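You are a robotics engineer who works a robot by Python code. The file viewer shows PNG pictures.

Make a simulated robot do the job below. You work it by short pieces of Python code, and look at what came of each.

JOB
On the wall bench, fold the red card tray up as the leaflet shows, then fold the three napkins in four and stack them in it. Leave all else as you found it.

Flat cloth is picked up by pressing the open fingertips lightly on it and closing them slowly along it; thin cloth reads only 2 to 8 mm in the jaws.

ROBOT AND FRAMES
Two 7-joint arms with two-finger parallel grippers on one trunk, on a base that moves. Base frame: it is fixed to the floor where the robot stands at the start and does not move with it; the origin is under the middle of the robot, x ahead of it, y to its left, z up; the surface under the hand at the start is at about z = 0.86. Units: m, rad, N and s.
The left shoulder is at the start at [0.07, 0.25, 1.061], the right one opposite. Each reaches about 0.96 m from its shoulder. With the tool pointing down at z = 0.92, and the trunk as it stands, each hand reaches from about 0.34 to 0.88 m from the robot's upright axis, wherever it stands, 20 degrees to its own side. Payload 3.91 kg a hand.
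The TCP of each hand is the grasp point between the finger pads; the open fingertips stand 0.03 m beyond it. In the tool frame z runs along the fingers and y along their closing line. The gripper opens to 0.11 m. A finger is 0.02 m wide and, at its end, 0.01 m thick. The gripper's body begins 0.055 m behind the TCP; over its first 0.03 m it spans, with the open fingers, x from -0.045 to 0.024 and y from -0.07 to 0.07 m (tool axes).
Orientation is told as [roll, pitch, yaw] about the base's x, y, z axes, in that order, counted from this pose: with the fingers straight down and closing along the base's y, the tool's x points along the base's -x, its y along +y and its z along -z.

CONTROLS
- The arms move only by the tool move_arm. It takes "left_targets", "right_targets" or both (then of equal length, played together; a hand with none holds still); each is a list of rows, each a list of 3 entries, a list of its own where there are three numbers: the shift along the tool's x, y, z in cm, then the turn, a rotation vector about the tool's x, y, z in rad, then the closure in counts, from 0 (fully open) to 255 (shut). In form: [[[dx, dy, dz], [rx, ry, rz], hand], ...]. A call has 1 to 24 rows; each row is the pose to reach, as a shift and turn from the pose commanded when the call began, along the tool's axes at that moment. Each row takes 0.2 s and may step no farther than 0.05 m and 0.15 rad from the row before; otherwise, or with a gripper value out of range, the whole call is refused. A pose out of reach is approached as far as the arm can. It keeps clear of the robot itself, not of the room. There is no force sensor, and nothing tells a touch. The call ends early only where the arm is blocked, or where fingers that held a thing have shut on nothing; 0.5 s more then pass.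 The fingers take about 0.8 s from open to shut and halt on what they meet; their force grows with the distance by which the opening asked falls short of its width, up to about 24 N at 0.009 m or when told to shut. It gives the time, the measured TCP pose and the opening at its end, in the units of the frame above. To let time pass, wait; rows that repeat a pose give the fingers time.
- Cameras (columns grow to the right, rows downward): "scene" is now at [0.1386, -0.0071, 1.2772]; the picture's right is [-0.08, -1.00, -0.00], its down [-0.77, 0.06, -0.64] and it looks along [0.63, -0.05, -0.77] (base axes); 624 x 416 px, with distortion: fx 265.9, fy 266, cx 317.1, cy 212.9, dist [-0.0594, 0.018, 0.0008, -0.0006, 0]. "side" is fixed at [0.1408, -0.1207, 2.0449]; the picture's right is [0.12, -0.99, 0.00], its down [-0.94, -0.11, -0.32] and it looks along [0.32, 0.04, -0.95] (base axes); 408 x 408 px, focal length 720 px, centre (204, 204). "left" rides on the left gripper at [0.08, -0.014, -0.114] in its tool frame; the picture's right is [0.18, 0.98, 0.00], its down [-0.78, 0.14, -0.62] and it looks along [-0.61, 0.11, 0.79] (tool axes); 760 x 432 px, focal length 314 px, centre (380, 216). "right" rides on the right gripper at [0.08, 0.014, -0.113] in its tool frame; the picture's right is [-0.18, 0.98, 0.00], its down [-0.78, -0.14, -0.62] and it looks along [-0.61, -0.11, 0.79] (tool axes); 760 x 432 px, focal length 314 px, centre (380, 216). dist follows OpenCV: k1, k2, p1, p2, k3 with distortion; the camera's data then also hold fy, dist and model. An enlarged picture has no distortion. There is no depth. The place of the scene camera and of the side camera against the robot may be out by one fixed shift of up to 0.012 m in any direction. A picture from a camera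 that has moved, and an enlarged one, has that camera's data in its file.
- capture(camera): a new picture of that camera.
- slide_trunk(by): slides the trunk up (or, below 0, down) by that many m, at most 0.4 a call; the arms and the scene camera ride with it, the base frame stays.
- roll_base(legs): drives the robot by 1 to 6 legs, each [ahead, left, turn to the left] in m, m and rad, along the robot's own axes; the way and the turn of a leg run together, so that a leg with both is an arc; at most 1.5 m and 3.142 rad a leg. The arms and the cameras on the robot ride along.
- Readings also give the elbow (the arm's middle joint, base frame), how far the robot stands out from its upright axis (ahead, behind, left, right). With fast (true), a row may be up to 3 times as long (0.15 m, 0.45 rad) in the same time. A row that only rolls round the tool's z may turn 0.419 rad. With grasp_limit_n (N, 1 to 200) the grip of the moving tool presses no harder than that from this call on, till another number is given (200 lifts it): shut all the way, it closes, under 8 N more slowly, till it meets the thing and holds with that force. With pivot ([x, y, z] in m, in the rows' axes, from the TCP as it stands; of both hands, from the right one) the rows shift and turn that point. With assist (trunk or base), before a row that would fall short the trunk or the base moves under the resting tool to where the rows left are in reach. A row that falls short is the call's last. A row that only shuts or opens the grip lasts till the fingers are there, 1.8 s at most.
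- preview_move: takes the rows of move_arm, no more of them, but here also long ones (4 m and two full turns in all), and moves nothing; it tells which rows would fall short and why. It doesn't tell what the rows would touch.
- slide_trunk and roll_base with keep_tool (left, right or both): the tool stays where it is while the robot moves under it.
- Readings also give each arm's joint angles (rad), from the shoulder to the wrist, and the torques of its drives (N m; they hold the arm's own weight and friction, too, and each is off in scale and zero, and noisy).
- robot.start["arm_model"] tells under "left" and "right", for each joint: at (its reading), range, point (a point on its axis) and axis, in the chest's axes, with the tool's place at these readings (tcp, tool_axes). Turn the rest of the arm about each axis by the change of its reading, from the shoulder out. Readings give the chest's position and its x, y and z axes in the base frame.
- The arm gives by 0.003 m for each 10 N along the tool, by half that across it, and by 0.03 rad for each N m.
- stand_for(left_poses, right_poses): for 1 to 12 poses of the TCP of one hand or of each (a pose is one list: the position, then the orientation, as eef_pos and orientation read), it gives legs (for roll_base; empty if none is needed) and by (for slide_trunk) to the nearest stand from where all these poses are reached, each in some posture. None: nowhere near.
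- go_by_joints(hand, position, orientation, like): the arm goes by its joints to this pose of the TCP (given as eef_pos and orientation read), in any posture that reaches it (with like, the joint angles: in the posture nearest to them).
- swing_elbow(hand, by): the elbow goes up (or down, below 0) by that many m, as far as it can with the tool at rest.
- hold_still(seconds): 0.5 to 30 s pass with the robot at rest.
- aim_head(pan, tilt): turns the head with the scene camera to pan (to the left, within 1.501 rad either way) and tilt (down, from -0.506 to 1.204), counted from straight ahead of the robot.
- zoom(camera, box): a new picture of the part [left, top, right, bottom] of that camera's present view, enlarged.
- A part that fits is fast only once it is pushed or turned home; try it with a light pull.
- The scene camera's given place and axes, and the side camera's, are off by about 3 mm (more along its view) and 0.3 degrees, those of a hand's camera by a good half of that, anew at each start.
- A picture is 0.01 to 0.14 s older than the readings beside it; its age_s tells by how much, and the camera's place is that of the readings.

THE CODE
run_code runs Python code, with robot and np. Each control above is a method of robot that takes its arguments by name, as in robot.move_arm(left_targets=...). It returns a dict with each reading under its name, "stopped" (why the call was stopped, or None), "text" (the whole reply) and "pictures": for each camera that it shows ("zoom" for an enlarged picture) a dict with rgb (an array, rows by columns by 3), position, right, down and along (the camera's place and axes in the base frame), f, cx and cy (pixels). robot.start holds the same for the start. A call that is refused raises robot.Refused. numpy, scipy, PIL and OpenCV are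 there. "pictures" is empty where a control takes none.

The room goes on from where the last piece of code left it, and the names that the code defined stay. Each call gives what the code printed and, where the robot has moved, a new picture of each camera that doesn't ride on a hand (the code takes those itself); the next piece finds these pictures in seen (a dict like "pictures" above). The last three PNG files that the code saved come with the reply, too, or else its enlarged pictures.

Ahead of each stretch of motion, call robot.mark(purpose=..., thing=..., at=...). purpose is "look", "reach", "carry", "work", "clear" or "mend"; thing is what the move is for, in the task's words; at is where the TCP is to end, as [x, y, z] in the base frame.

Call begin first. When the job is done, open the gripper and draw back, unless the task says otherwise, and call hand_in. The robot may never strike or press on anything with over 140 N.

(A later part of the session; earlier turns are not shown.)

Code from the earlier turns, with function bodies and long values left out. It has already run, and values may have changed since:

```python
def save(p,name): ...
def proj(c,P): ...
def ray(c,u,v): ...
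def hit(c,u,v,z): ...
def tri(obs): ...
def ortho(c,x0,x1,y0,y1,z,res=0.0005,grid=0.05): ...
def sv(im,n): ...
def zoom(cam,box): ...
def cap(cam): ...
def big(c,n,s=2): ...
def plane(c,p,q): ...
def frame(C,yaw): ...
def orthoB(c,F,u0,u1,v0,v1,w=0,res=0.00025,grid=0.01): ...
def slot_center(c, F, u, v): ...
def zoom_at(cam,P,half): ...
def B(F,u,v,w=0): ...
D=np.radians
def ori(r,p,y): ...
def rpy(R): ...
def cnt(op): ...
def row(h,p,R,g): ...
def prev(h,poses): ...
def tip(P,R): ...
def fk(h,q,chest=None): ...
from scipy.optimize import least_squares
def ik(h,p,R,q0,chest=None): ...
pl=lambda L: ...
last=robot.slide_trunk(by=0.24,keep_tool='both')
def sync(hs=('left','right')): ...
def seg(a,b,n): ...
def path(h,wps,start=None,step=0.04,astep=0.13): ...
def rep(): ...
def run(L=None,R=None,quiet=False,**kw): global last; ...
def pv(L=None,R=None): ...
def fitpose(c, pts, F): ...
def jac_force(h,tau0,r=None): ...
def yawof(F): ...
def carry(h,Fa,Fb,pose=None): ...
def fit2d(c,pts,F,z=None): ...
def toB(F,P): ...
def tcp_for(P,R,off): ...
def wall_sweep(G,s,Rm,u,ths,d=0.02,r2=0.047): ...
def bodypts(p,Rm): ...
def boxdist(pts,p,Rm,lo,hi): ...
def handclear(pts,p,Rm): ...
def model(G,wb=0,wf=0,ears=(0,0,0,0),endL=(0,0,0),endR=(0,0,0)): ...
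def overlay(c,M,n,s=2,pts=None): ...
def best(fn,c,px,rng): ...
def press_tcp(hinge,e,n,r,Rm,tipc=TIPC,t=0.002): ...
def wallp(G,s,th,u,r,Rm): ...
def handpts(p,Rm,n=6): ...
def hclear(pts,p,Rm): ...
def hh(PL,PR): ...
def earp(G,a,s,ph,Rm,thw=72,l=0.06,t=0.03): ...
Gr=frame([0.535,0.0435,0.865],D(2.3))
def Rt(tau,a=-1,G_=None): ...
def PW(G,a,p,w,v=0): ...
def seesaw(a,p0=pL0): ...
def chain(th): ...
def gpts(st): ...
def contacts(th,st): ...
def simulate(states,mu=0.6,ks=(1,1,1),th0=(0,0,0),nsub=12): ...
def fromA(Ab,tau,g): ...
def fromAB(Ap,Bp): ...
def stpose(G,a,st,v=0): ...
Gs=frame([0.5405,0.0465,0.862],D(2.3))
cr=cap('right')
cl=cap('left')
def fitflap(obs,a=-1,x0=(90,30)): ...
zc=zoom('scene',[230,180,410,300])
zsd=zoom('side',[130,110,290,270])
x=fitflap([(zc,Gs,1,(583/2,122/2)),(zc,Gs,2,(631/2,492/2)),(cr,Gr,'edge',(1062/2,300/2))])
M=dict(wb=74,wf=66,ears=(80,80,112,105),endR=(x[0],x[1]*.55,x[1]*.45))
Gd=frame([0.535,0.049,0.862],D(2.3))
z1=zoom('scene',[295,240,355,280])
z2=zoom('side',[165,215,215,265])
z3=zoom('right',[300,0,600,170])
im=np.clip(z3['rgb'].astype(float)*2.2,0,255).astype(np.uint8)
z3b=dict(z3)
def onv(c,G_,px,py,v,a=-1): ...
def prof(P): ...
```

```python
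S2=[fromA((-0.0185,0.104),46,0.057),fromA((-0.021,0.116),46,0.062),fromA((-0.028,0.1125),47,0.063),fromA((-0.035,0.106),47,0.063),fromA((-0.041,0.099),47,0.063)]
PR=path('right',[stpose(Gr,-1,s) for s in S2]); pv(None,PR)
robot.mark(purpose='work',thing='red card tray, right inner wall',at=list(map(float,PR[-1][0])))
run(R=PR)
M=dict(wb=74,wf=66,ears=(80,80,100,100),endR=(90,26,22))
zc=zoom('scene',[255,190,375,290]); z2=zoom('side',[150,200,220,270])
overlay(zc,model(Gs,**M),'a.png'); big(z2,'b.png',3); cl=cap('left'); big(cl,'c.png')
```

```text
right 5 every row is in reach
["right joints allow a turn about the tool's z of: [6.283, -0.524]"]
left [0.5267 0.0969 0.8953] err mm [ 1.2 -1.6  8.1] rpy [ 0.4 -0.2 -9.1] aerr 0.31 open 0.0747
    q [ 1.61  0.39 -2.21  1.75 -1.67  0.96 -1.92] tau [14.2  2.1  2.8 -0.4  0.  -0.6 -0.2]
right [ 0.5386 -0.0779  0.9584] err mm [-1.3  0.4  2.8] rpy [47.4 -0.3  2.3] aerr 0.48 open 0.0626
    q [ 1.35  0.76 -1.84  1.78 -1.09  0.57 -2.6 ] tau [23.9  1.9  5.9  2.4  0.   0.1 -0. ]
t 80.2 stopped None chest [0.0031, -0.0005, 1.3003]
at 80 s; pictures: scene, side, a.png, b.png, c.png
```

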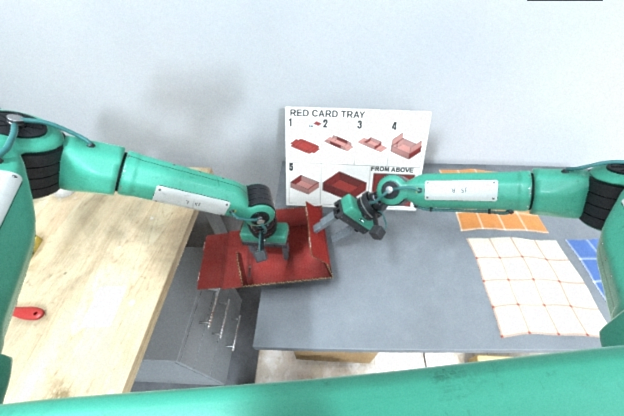

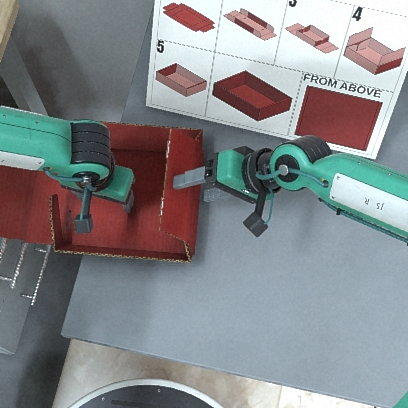

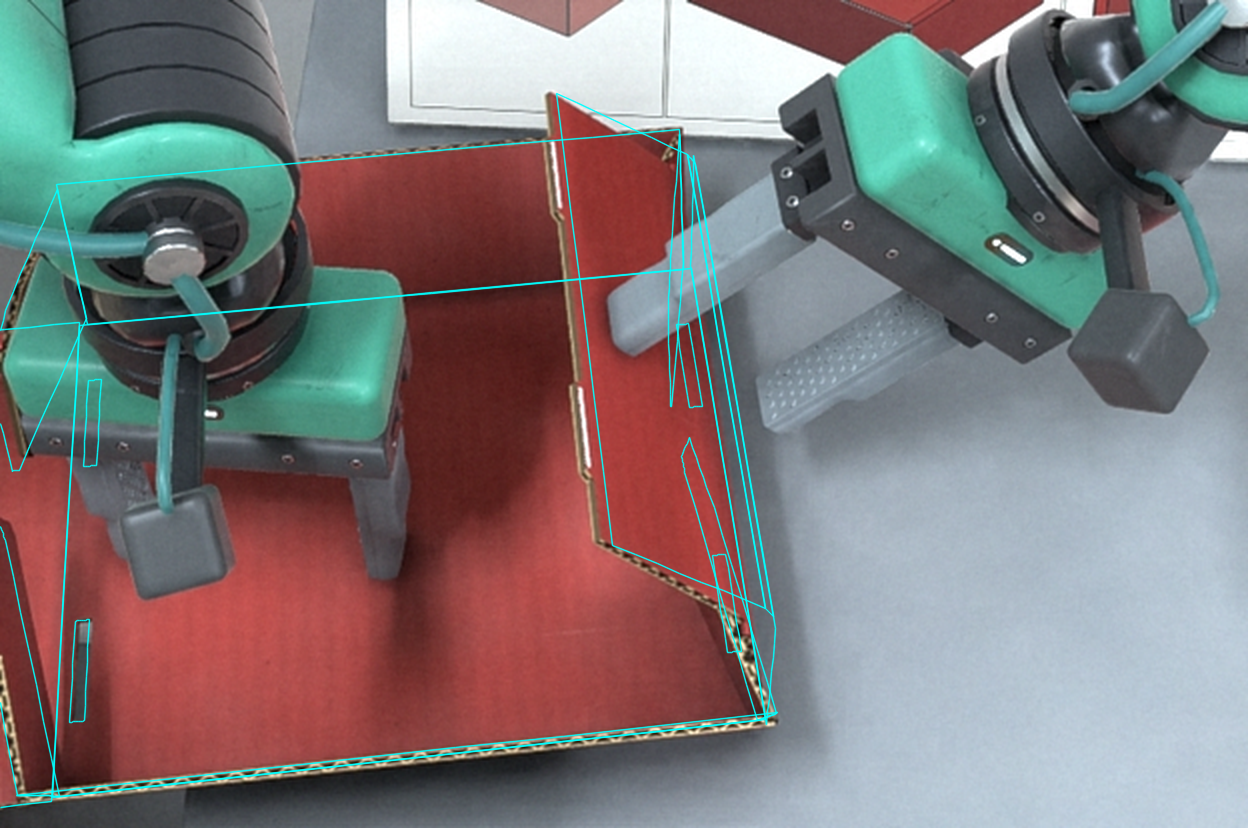

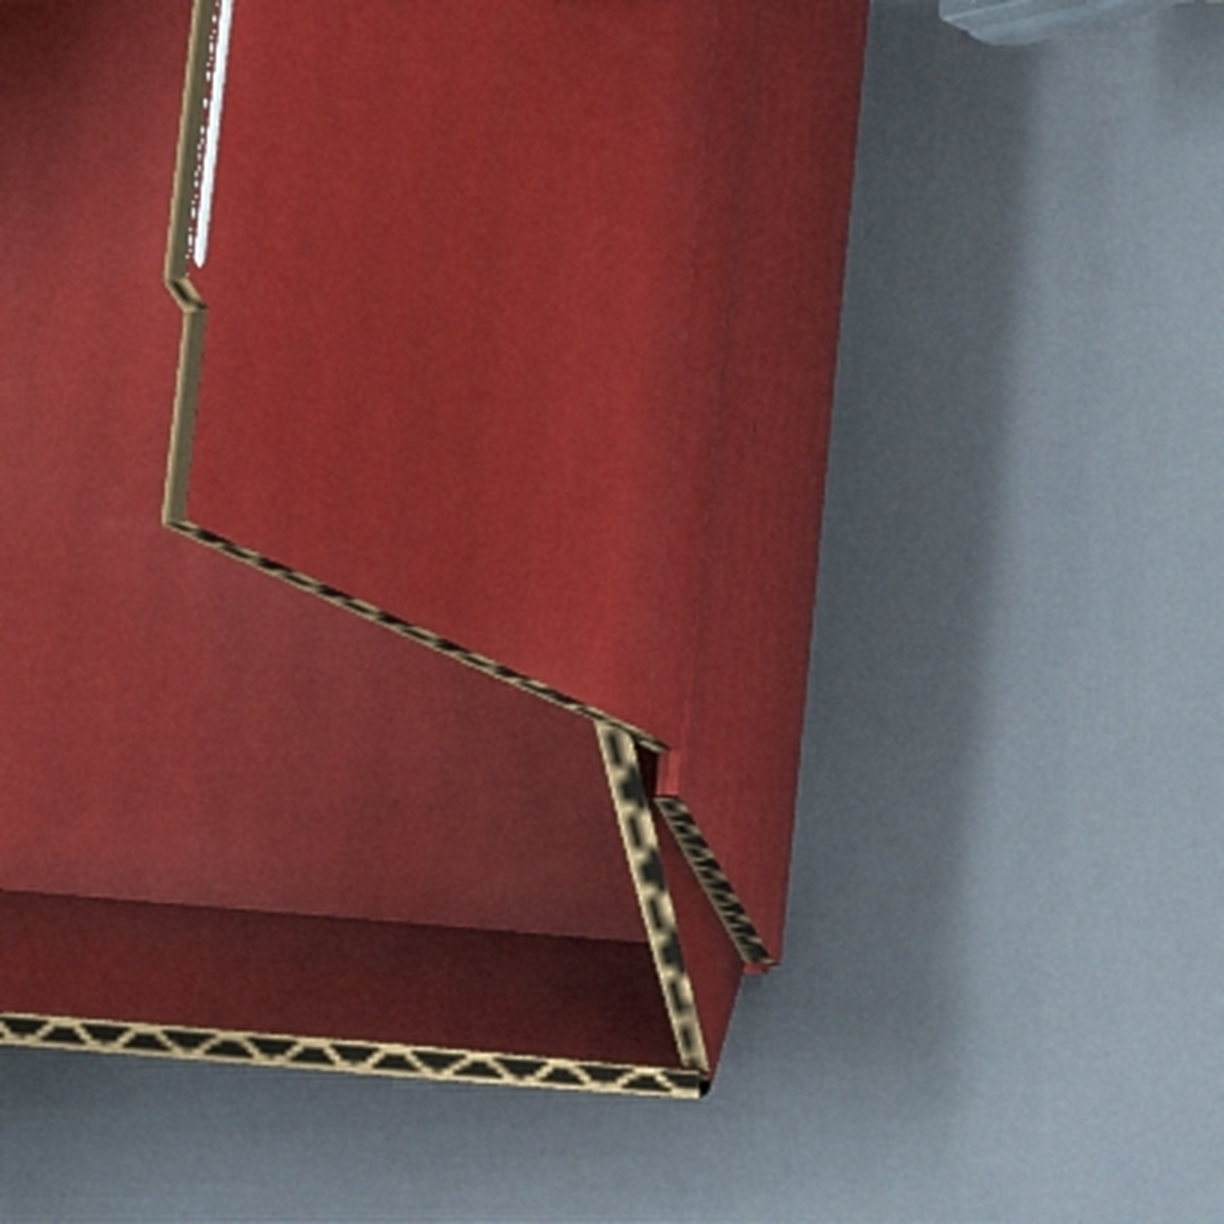

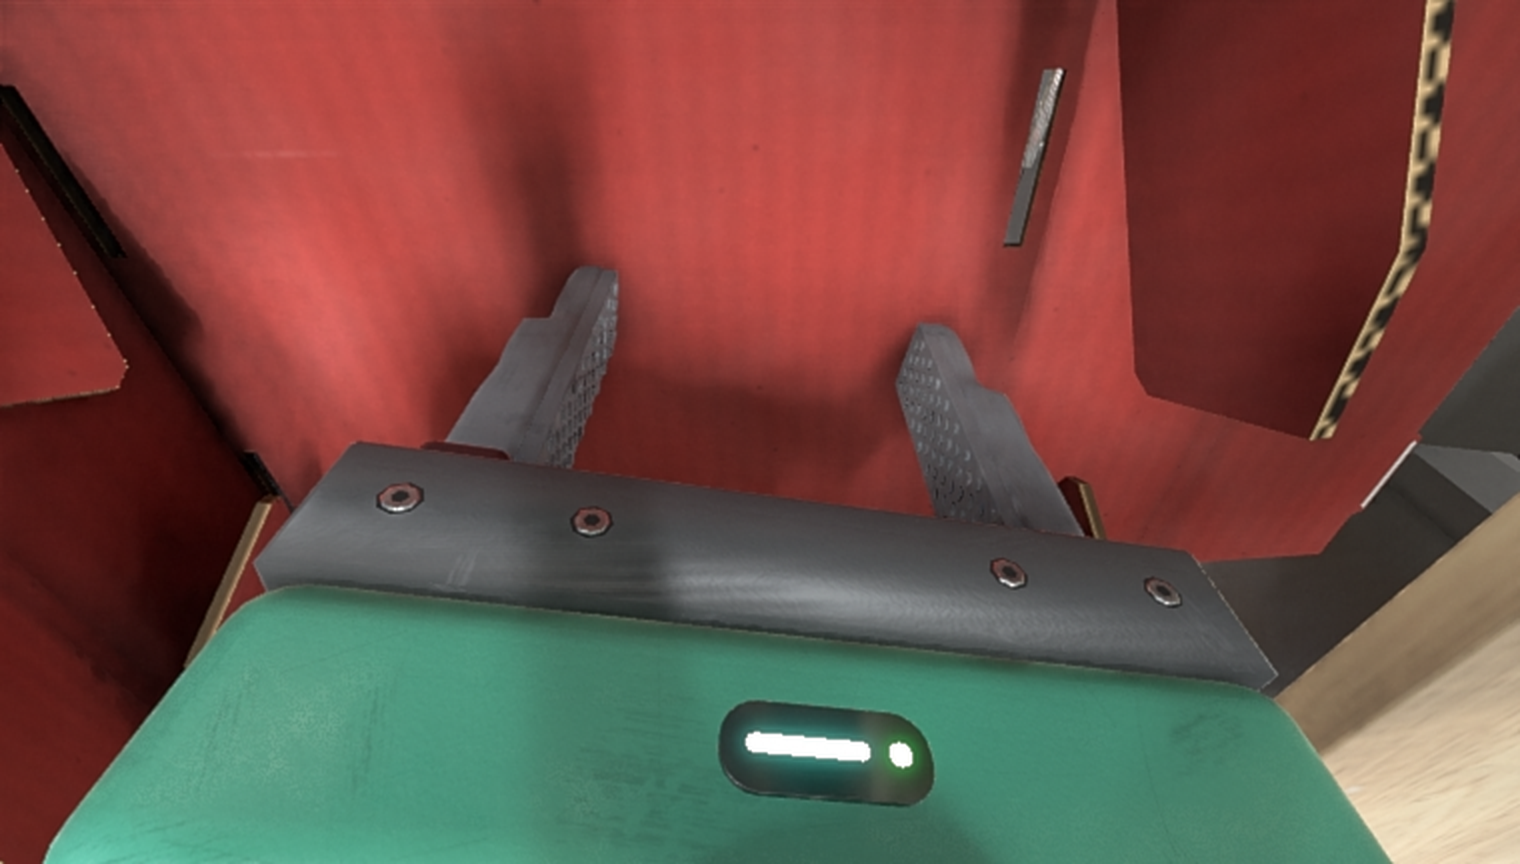

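```python
prof([onv(z2,Gd,760/3,962/3,-0.094),onv(z2,Gd,667/3,800/3,-0.094)])
prof([onv(z2,Gd,660/3,747/3,-0.090),onv(z2,Gd,175/3,522/3,-0.087)])
prof([onv(zc,Gs,738/2,615/2,-0.09),onv(zc,Gs,600/2,542/2,-0.087)])
def tips(h,G_,a):
    p=np.array(last[h+'_eef_pos']); Rm=ori(*last[h+'_orientation']); g=last[h+'_opening']; out={}
    for nm,y in(('Ab',g/2+0.008),('Ap',g/2),('Bp',-g/2)):
        q=toB(G_,p+Rm@np.array([0,-a*y,0.03])); out[nm]=np.array([a*q[0]-0.114,q[2]]).round(4).tolist()
    return out
print(tips('right',Gr,-1))
```

```text
[[-0.0016, 0.0024], [-0.0094, 0.0591]]
  len 0.0573 ang 97.9
[[-0.0103, 0.0628], [-0.0526, 0.1144]]
  len 0.0667 ang 129.3
[[-0.0108, 0.0671], [-0.0515, 0.1129]]
  len 0.0612 ang 131.6
{'Ab': [-0.0412, 0.102], 'Ap': [-0.0358, 0.0961], 'Bp': [0.0066, 0.0501]}
at 80 s; pictures: none, as the robot has not moved
```

```python
S3=[fromAB((-0.0365,0.089),(0.006,0.047)),fromAB((-0.038,0.083),(0.005,0.045)),fromAB((-0.040,0.077),(0.004,0.043)),fromAB((-0.042,0.071),(0.0035,0.041))]
print(np.round(S3,3))
PR=path('right',[stpose(Gr,-1,s) for s in S3]); pv(None,PR)
robot.mark(purpose='work',thing='red card tray, right inner wall',at=list(map(float,PR[-1][0])))
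run(R=PR); print(tips('right',Gr,-1))
M=dict(wb=80,wf=75,ears=(80,80,100,100),endR=(90,45,40))
zc=zoom('scene',[255,190,375,290]); z2=zoom('side',[110,110,270,270])
overlay(zc,model(Gs,**M),'a.png'); big(z2,'b.png',3); cl=cap('left'); big(cl,'c.png')
```

```text
[[-0.015  0.068 44.661  0.06 ]
 [-0.016  0.064 41.468  0.057]
 [-0.018  0.06  37.694  0.056]
 [-0.019  0.056 33.398  0.054]]
right 4 every row is in reach
["right joints allow a turn about the tool's z of: [5.934, -0.698]"]
left [0.5267 0.0968 0.8953] err mm [ 1.2 -1.7  8.1] rpy [ 0.4 -0.2 -9.1] aerr 0.31 open 0.0747
    q [ 1.61  0.39 -2.21  1.75 -1.67  0.96 -1.92] tau [14.7  1.9  2.6 -0.3  0.2 -0.5 -0.1]
right [ 0.5387 -0.066   0.9503] err mm [-0.8  1.7  4.3] rpy [34.  -0.4  2.6] aerr 0.78 open 0.0554
    q [ 1.54  0.63 -2.04  1.79 -1.31  0.58 -2.27] tau [25.7  0.9  4.4  0.1 -0.4  0.3  0.1]
t 81.5 stopped None chest [0.0028, -0.0003, 1.3007]
{'Ab': [-0.0508, 0.0804], 'Ap': [-0.0442, 0.0759], 'Bp': [0.0018, 0.0449]}
at 81 s; pictures: scene, side, a.png, b.png, c.png
```

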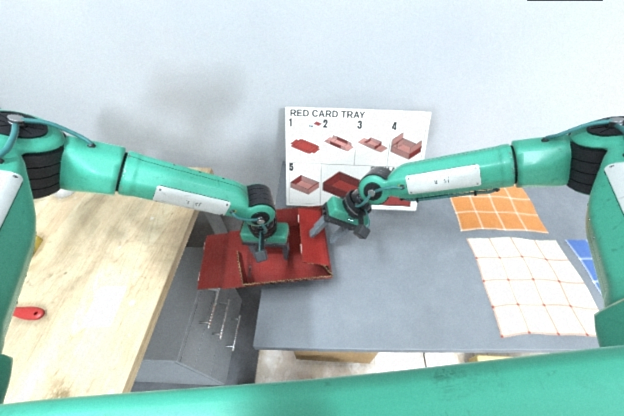

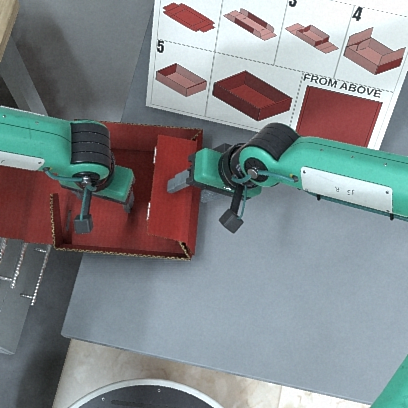

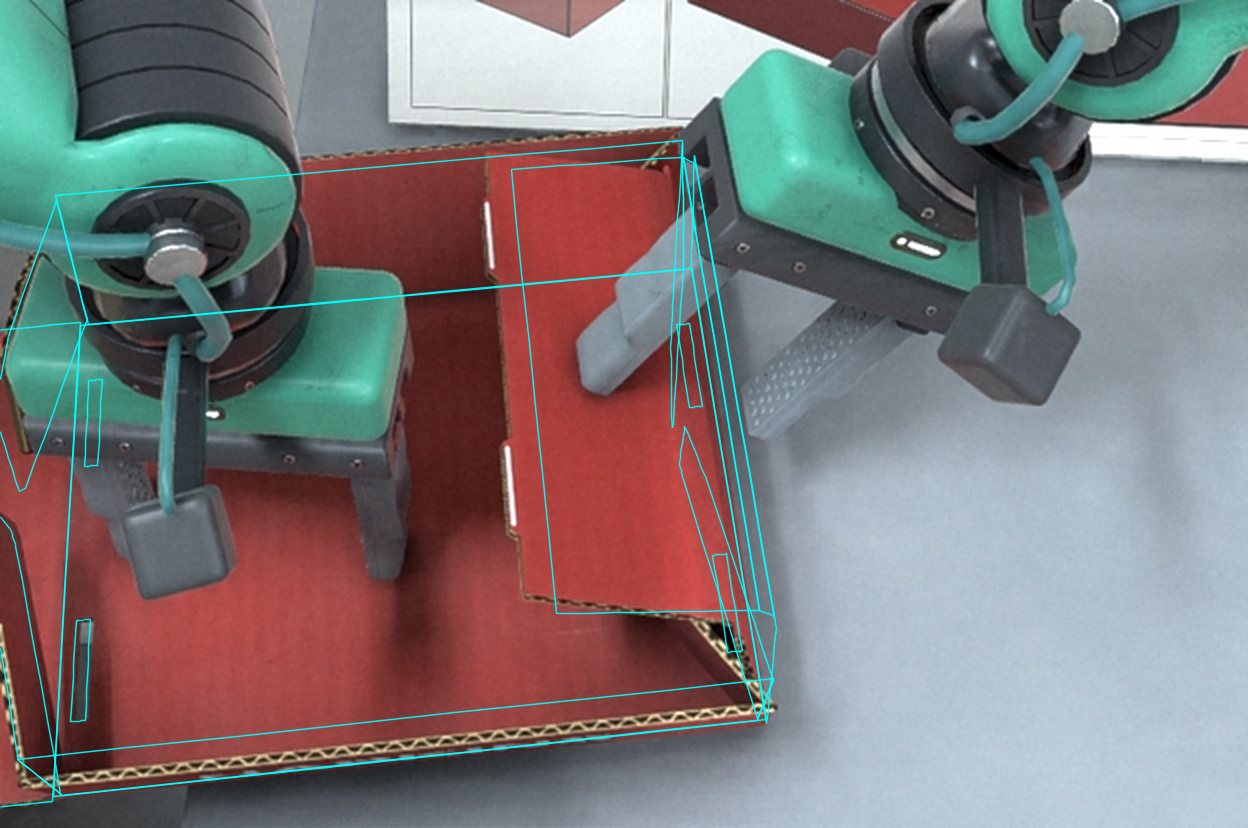

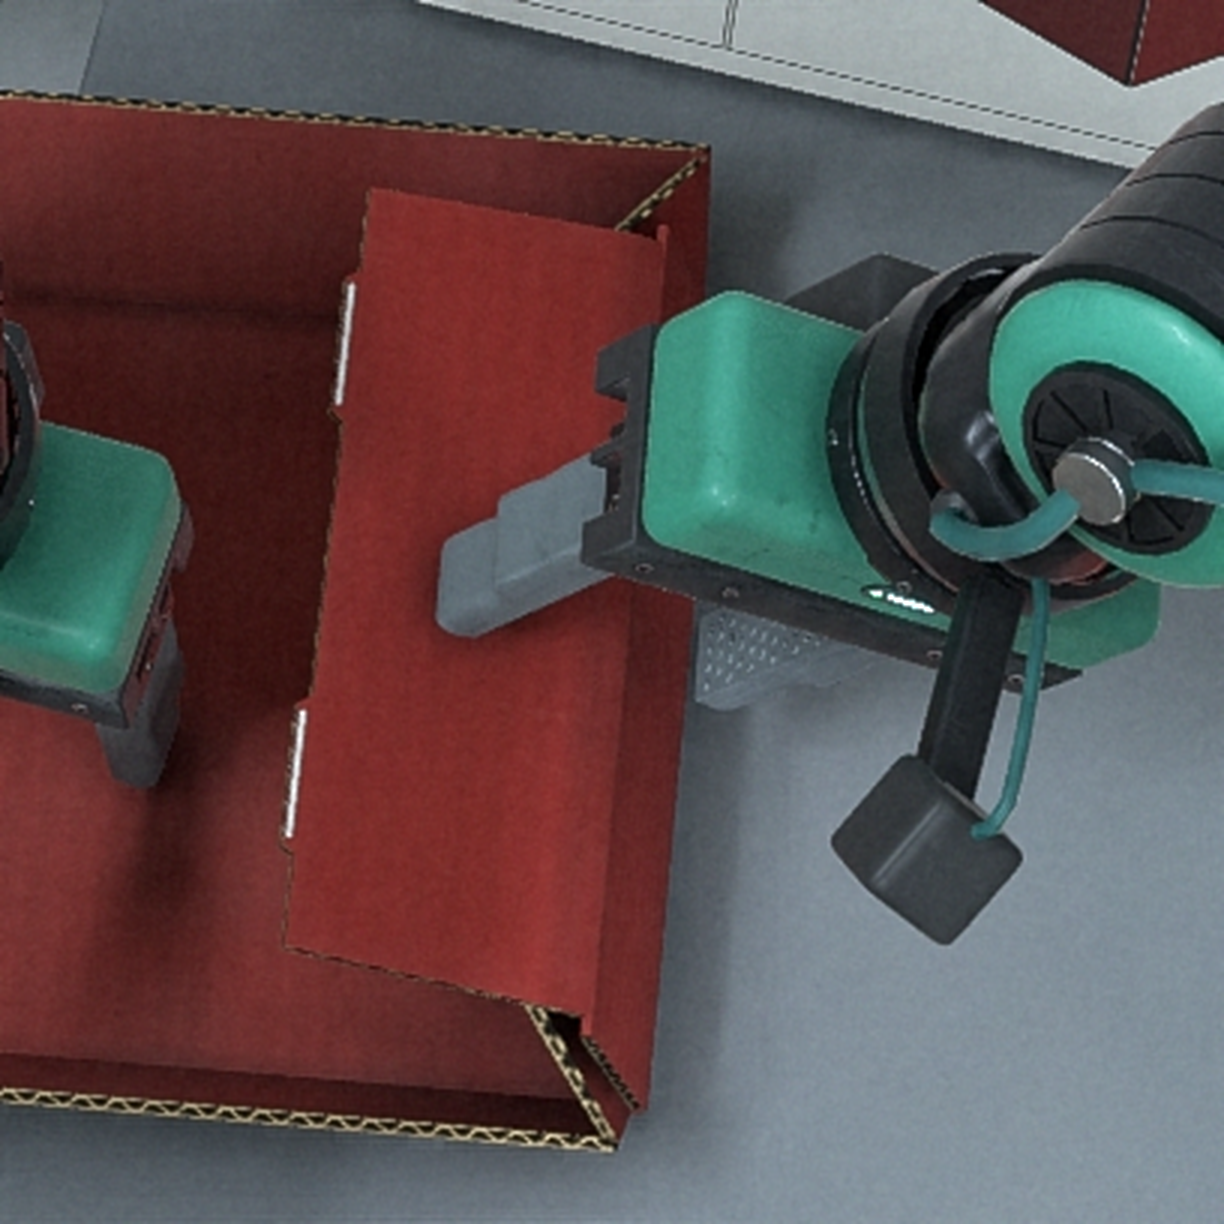

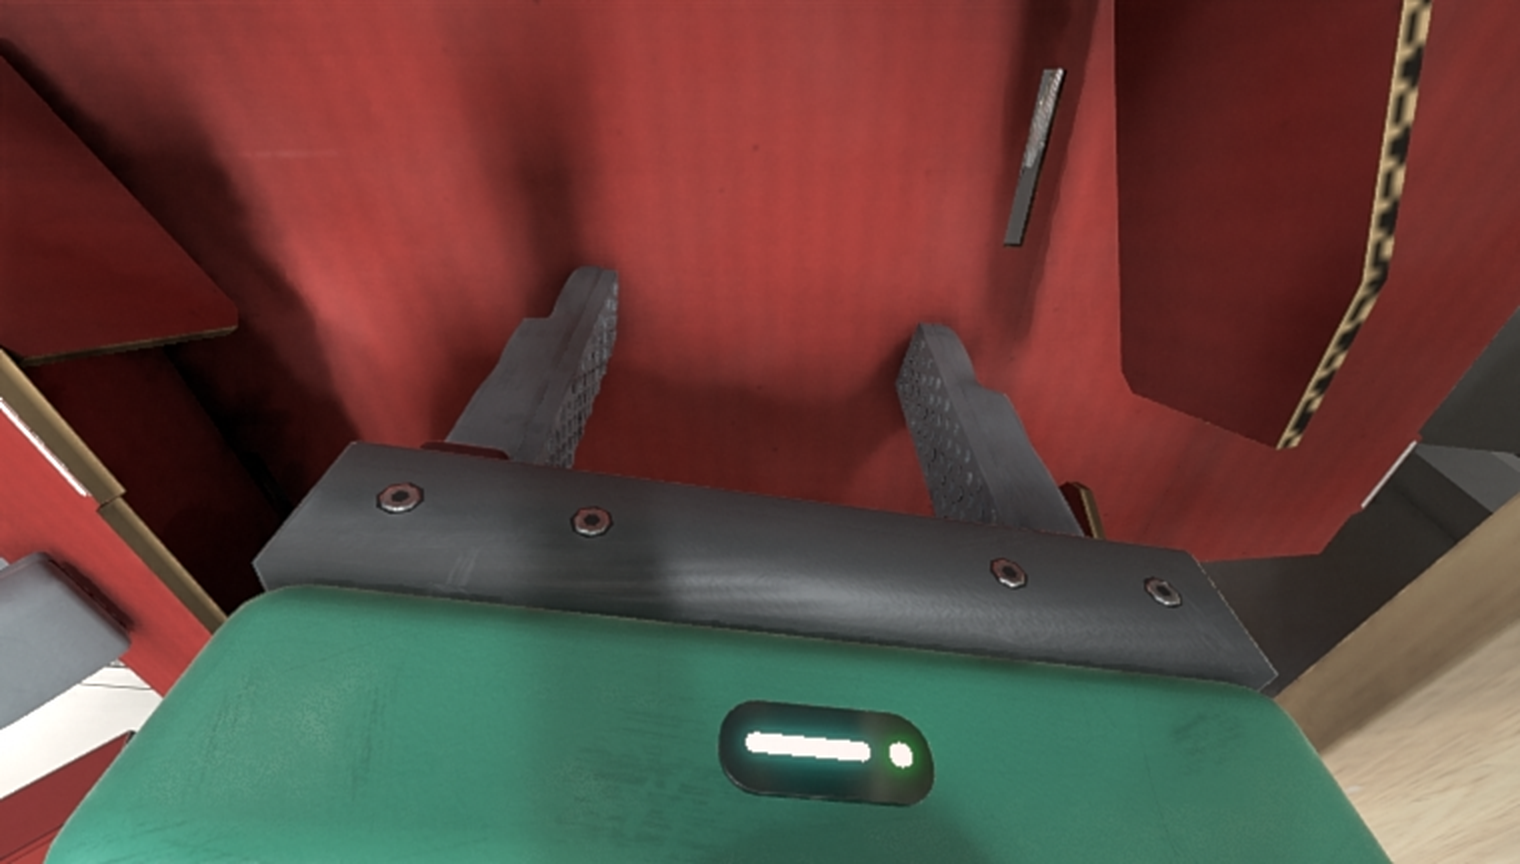

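```python
prof([onv(z2,Gd,640/3,1107/3,-0.094),onv(z2,Gd,588/3,1035/3,-0.094)])
prof([onv(zc,Gs,735/2,622/2,-0.09),onv(zc,Gs,525/2,597/2,-0.087)])
print('far',best(lambda a:model(Gd,wb=a)['far'][2],z2,np.array([703,156])/3,np.arange(30,140,1)),'near',best(lambda a:model(Gd,wf=a)['near'][2],z2,np.array([608,1138])/3,np.arange(30,140,1)))
print('far',best(lambda a:model(Gs,wb=a)['far'][2],zc,np.array([678,131])/2,np.arange(30,140,1)),'near',best(lambda a:model(Gs,wf=a)['near'][2],zc,np.array([768,704])/2,np.arange(30,140,1)))
def bright(c,k=1.0,gam=0.6):
    d=dict(c); d['rgb']=(np.clip((c['rgb']/255.*k),0,1)**gam*255).astype(np.uint8); return d
M=dict(wb=71,wf=68,ears=(80,80,126,123),endR=(98,35,31))
Gl=frame([0.534,0.0505,0.865],D(2.4))
overlay(bright(zoom('left',[0,0,380,400]),1.3),{k:v for k,v in model(Gl,**M).items() if 'R' in k},'a.png')
overlay(z2,model(Gd,**M),'b.png',3)
big(bright(zoom('scene',[295,252,343,284])),'c.png')
```

```text
[[-0.0012, 0.0045], [-0.0115, 0.0613]]
  len 0.0577 ang 100.2
[[-0.0118, 0.0626], [-0.0743, 0.0856]]
  len 0.0666 ang 159.8
far (np.int64(73), np.float64(0.3)) near (np.int64(69), np.float64(3.9))
far (np.int64(75), np.float64(1.1)) near (np.int64(68), np.float64(4.3))
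at 81 s; pictures: a.png, b.png, c.png
```

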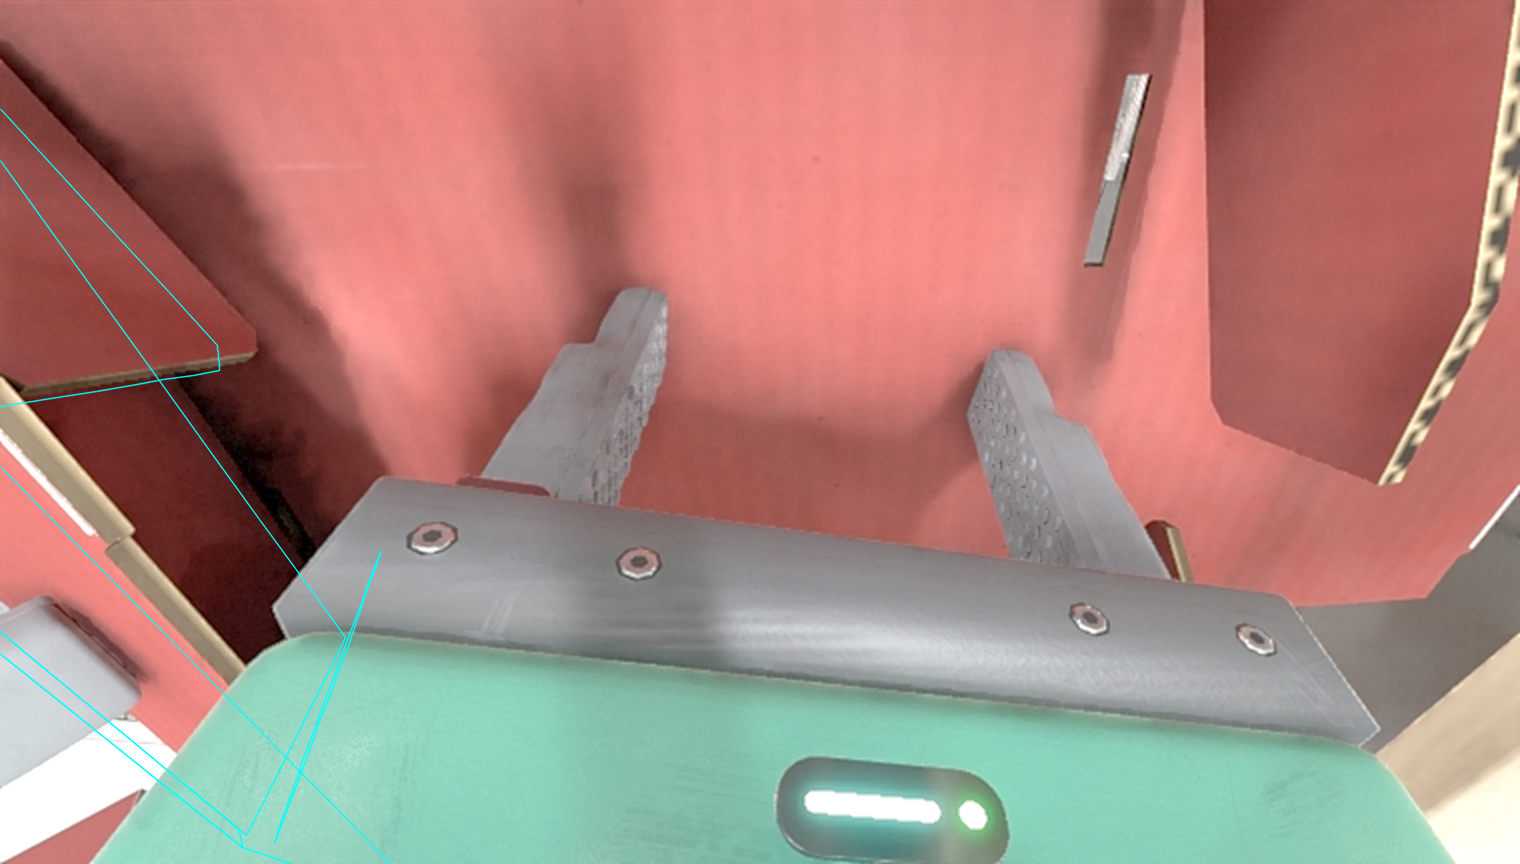

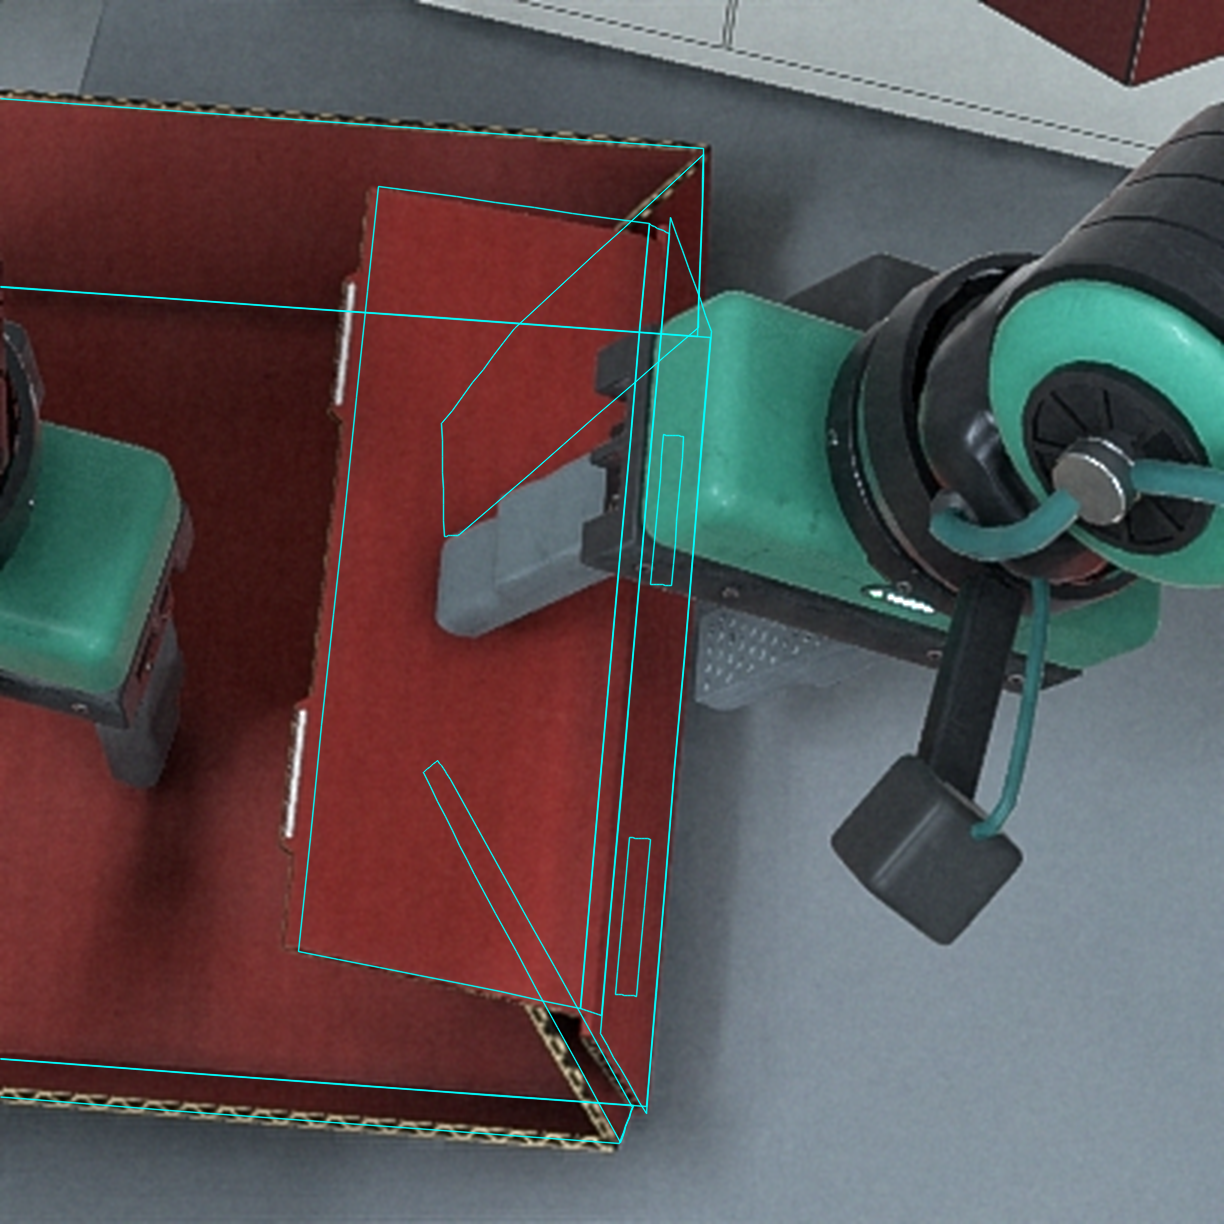

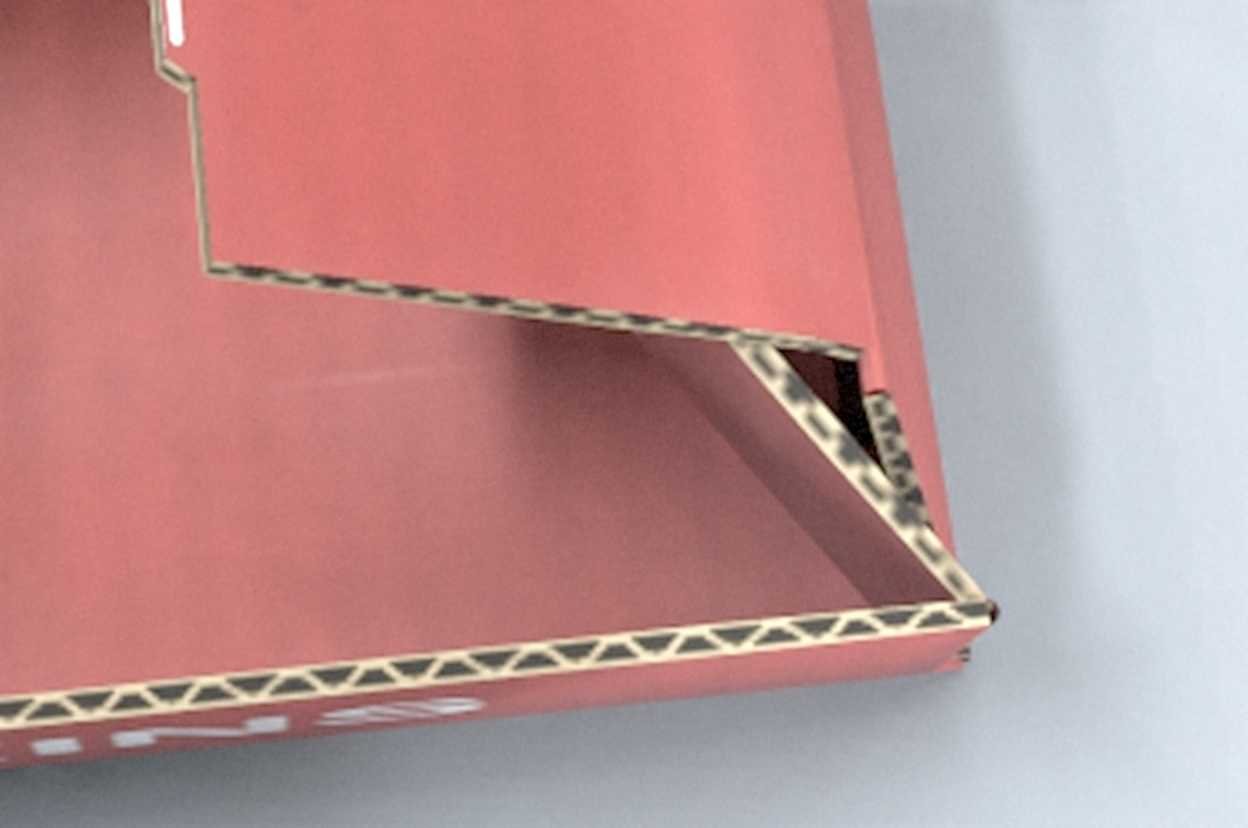

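```python
S4=[fromAB((-0.039,0.080),(0.0045,0.042)),fromAB((-0.036,0.087),(0.006,0.043)),fromAB((-0.033,0.0915),(0.007,0.044))]
print(np.round(S4,3))
PR=path('right',[stpose(Gr,-1,s) for s in S4])
robot.mark(purpose='mend',thing='red card tray, right end wall',at=list(map(float,PR[-1][0])))
run(R=PR); print(tips('right',Gr,-1))
def look(M):
    global zc,z2,cl
    zc=zoom('scene',[255,190,375,290]); z2=zoom('side',[110,110,270,270]); cl=cap('left')
    overlay(zc,model(Gs,**M),'a.png'); overlay(z2,model(Gd,**M),'b.png',3); overlay(bright(cl,1.2),{k:v for k,v in model(Gl,**M).items() if 'R' in k},'c.png')
look(dict(wb=73,wf=68,ears=(80,80,112,115),endR=(86,33,29)))
```

```text
[[-0.017  0.061 41.139  0.058]
 [-0.015  0.065 46.332  0.061]
 [-0.013  0.068 49.899  0.062]]
["right joints allow a turn about the tool's z of: [6.283, -0.349]"]
left [0.5267 0.0968 0.8953] err mm [ 1.2 -1.7  8.1] rpy [ 0.4 -0.2 -9.1] aerr 0.31 open 0.0747
    q [ 1.61  0.39 -2.21  1.75 -1.67  0.96 -1.92] tau [13.6  1.3  2.8 -0.   0.4 -0.8 -0.1]
right [ 0.5391 -0.0804  0.9523] err mm [-0.9 -0.1  0.2] rpy [49.8  0.1  2.8] aerr 0.52 open 0.0623
    q [ 1.3   0.77 -1.8   1.75 -1.03  0.58 -2.7 ] tau [27.8  0.7  7.8  3.6  0.6 -0.3  0. ]
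t 82.5 stopped None chest [0.0037, -0.0012, 1.3009]
{'Ab': [-0.0382, 0.0978], 'Ap': [-0.0331, 0.0917], 'Bp': [0.0072, 0.0441]}
at 83 s; pictures: scene, side, a.png, b.png, c.png
```

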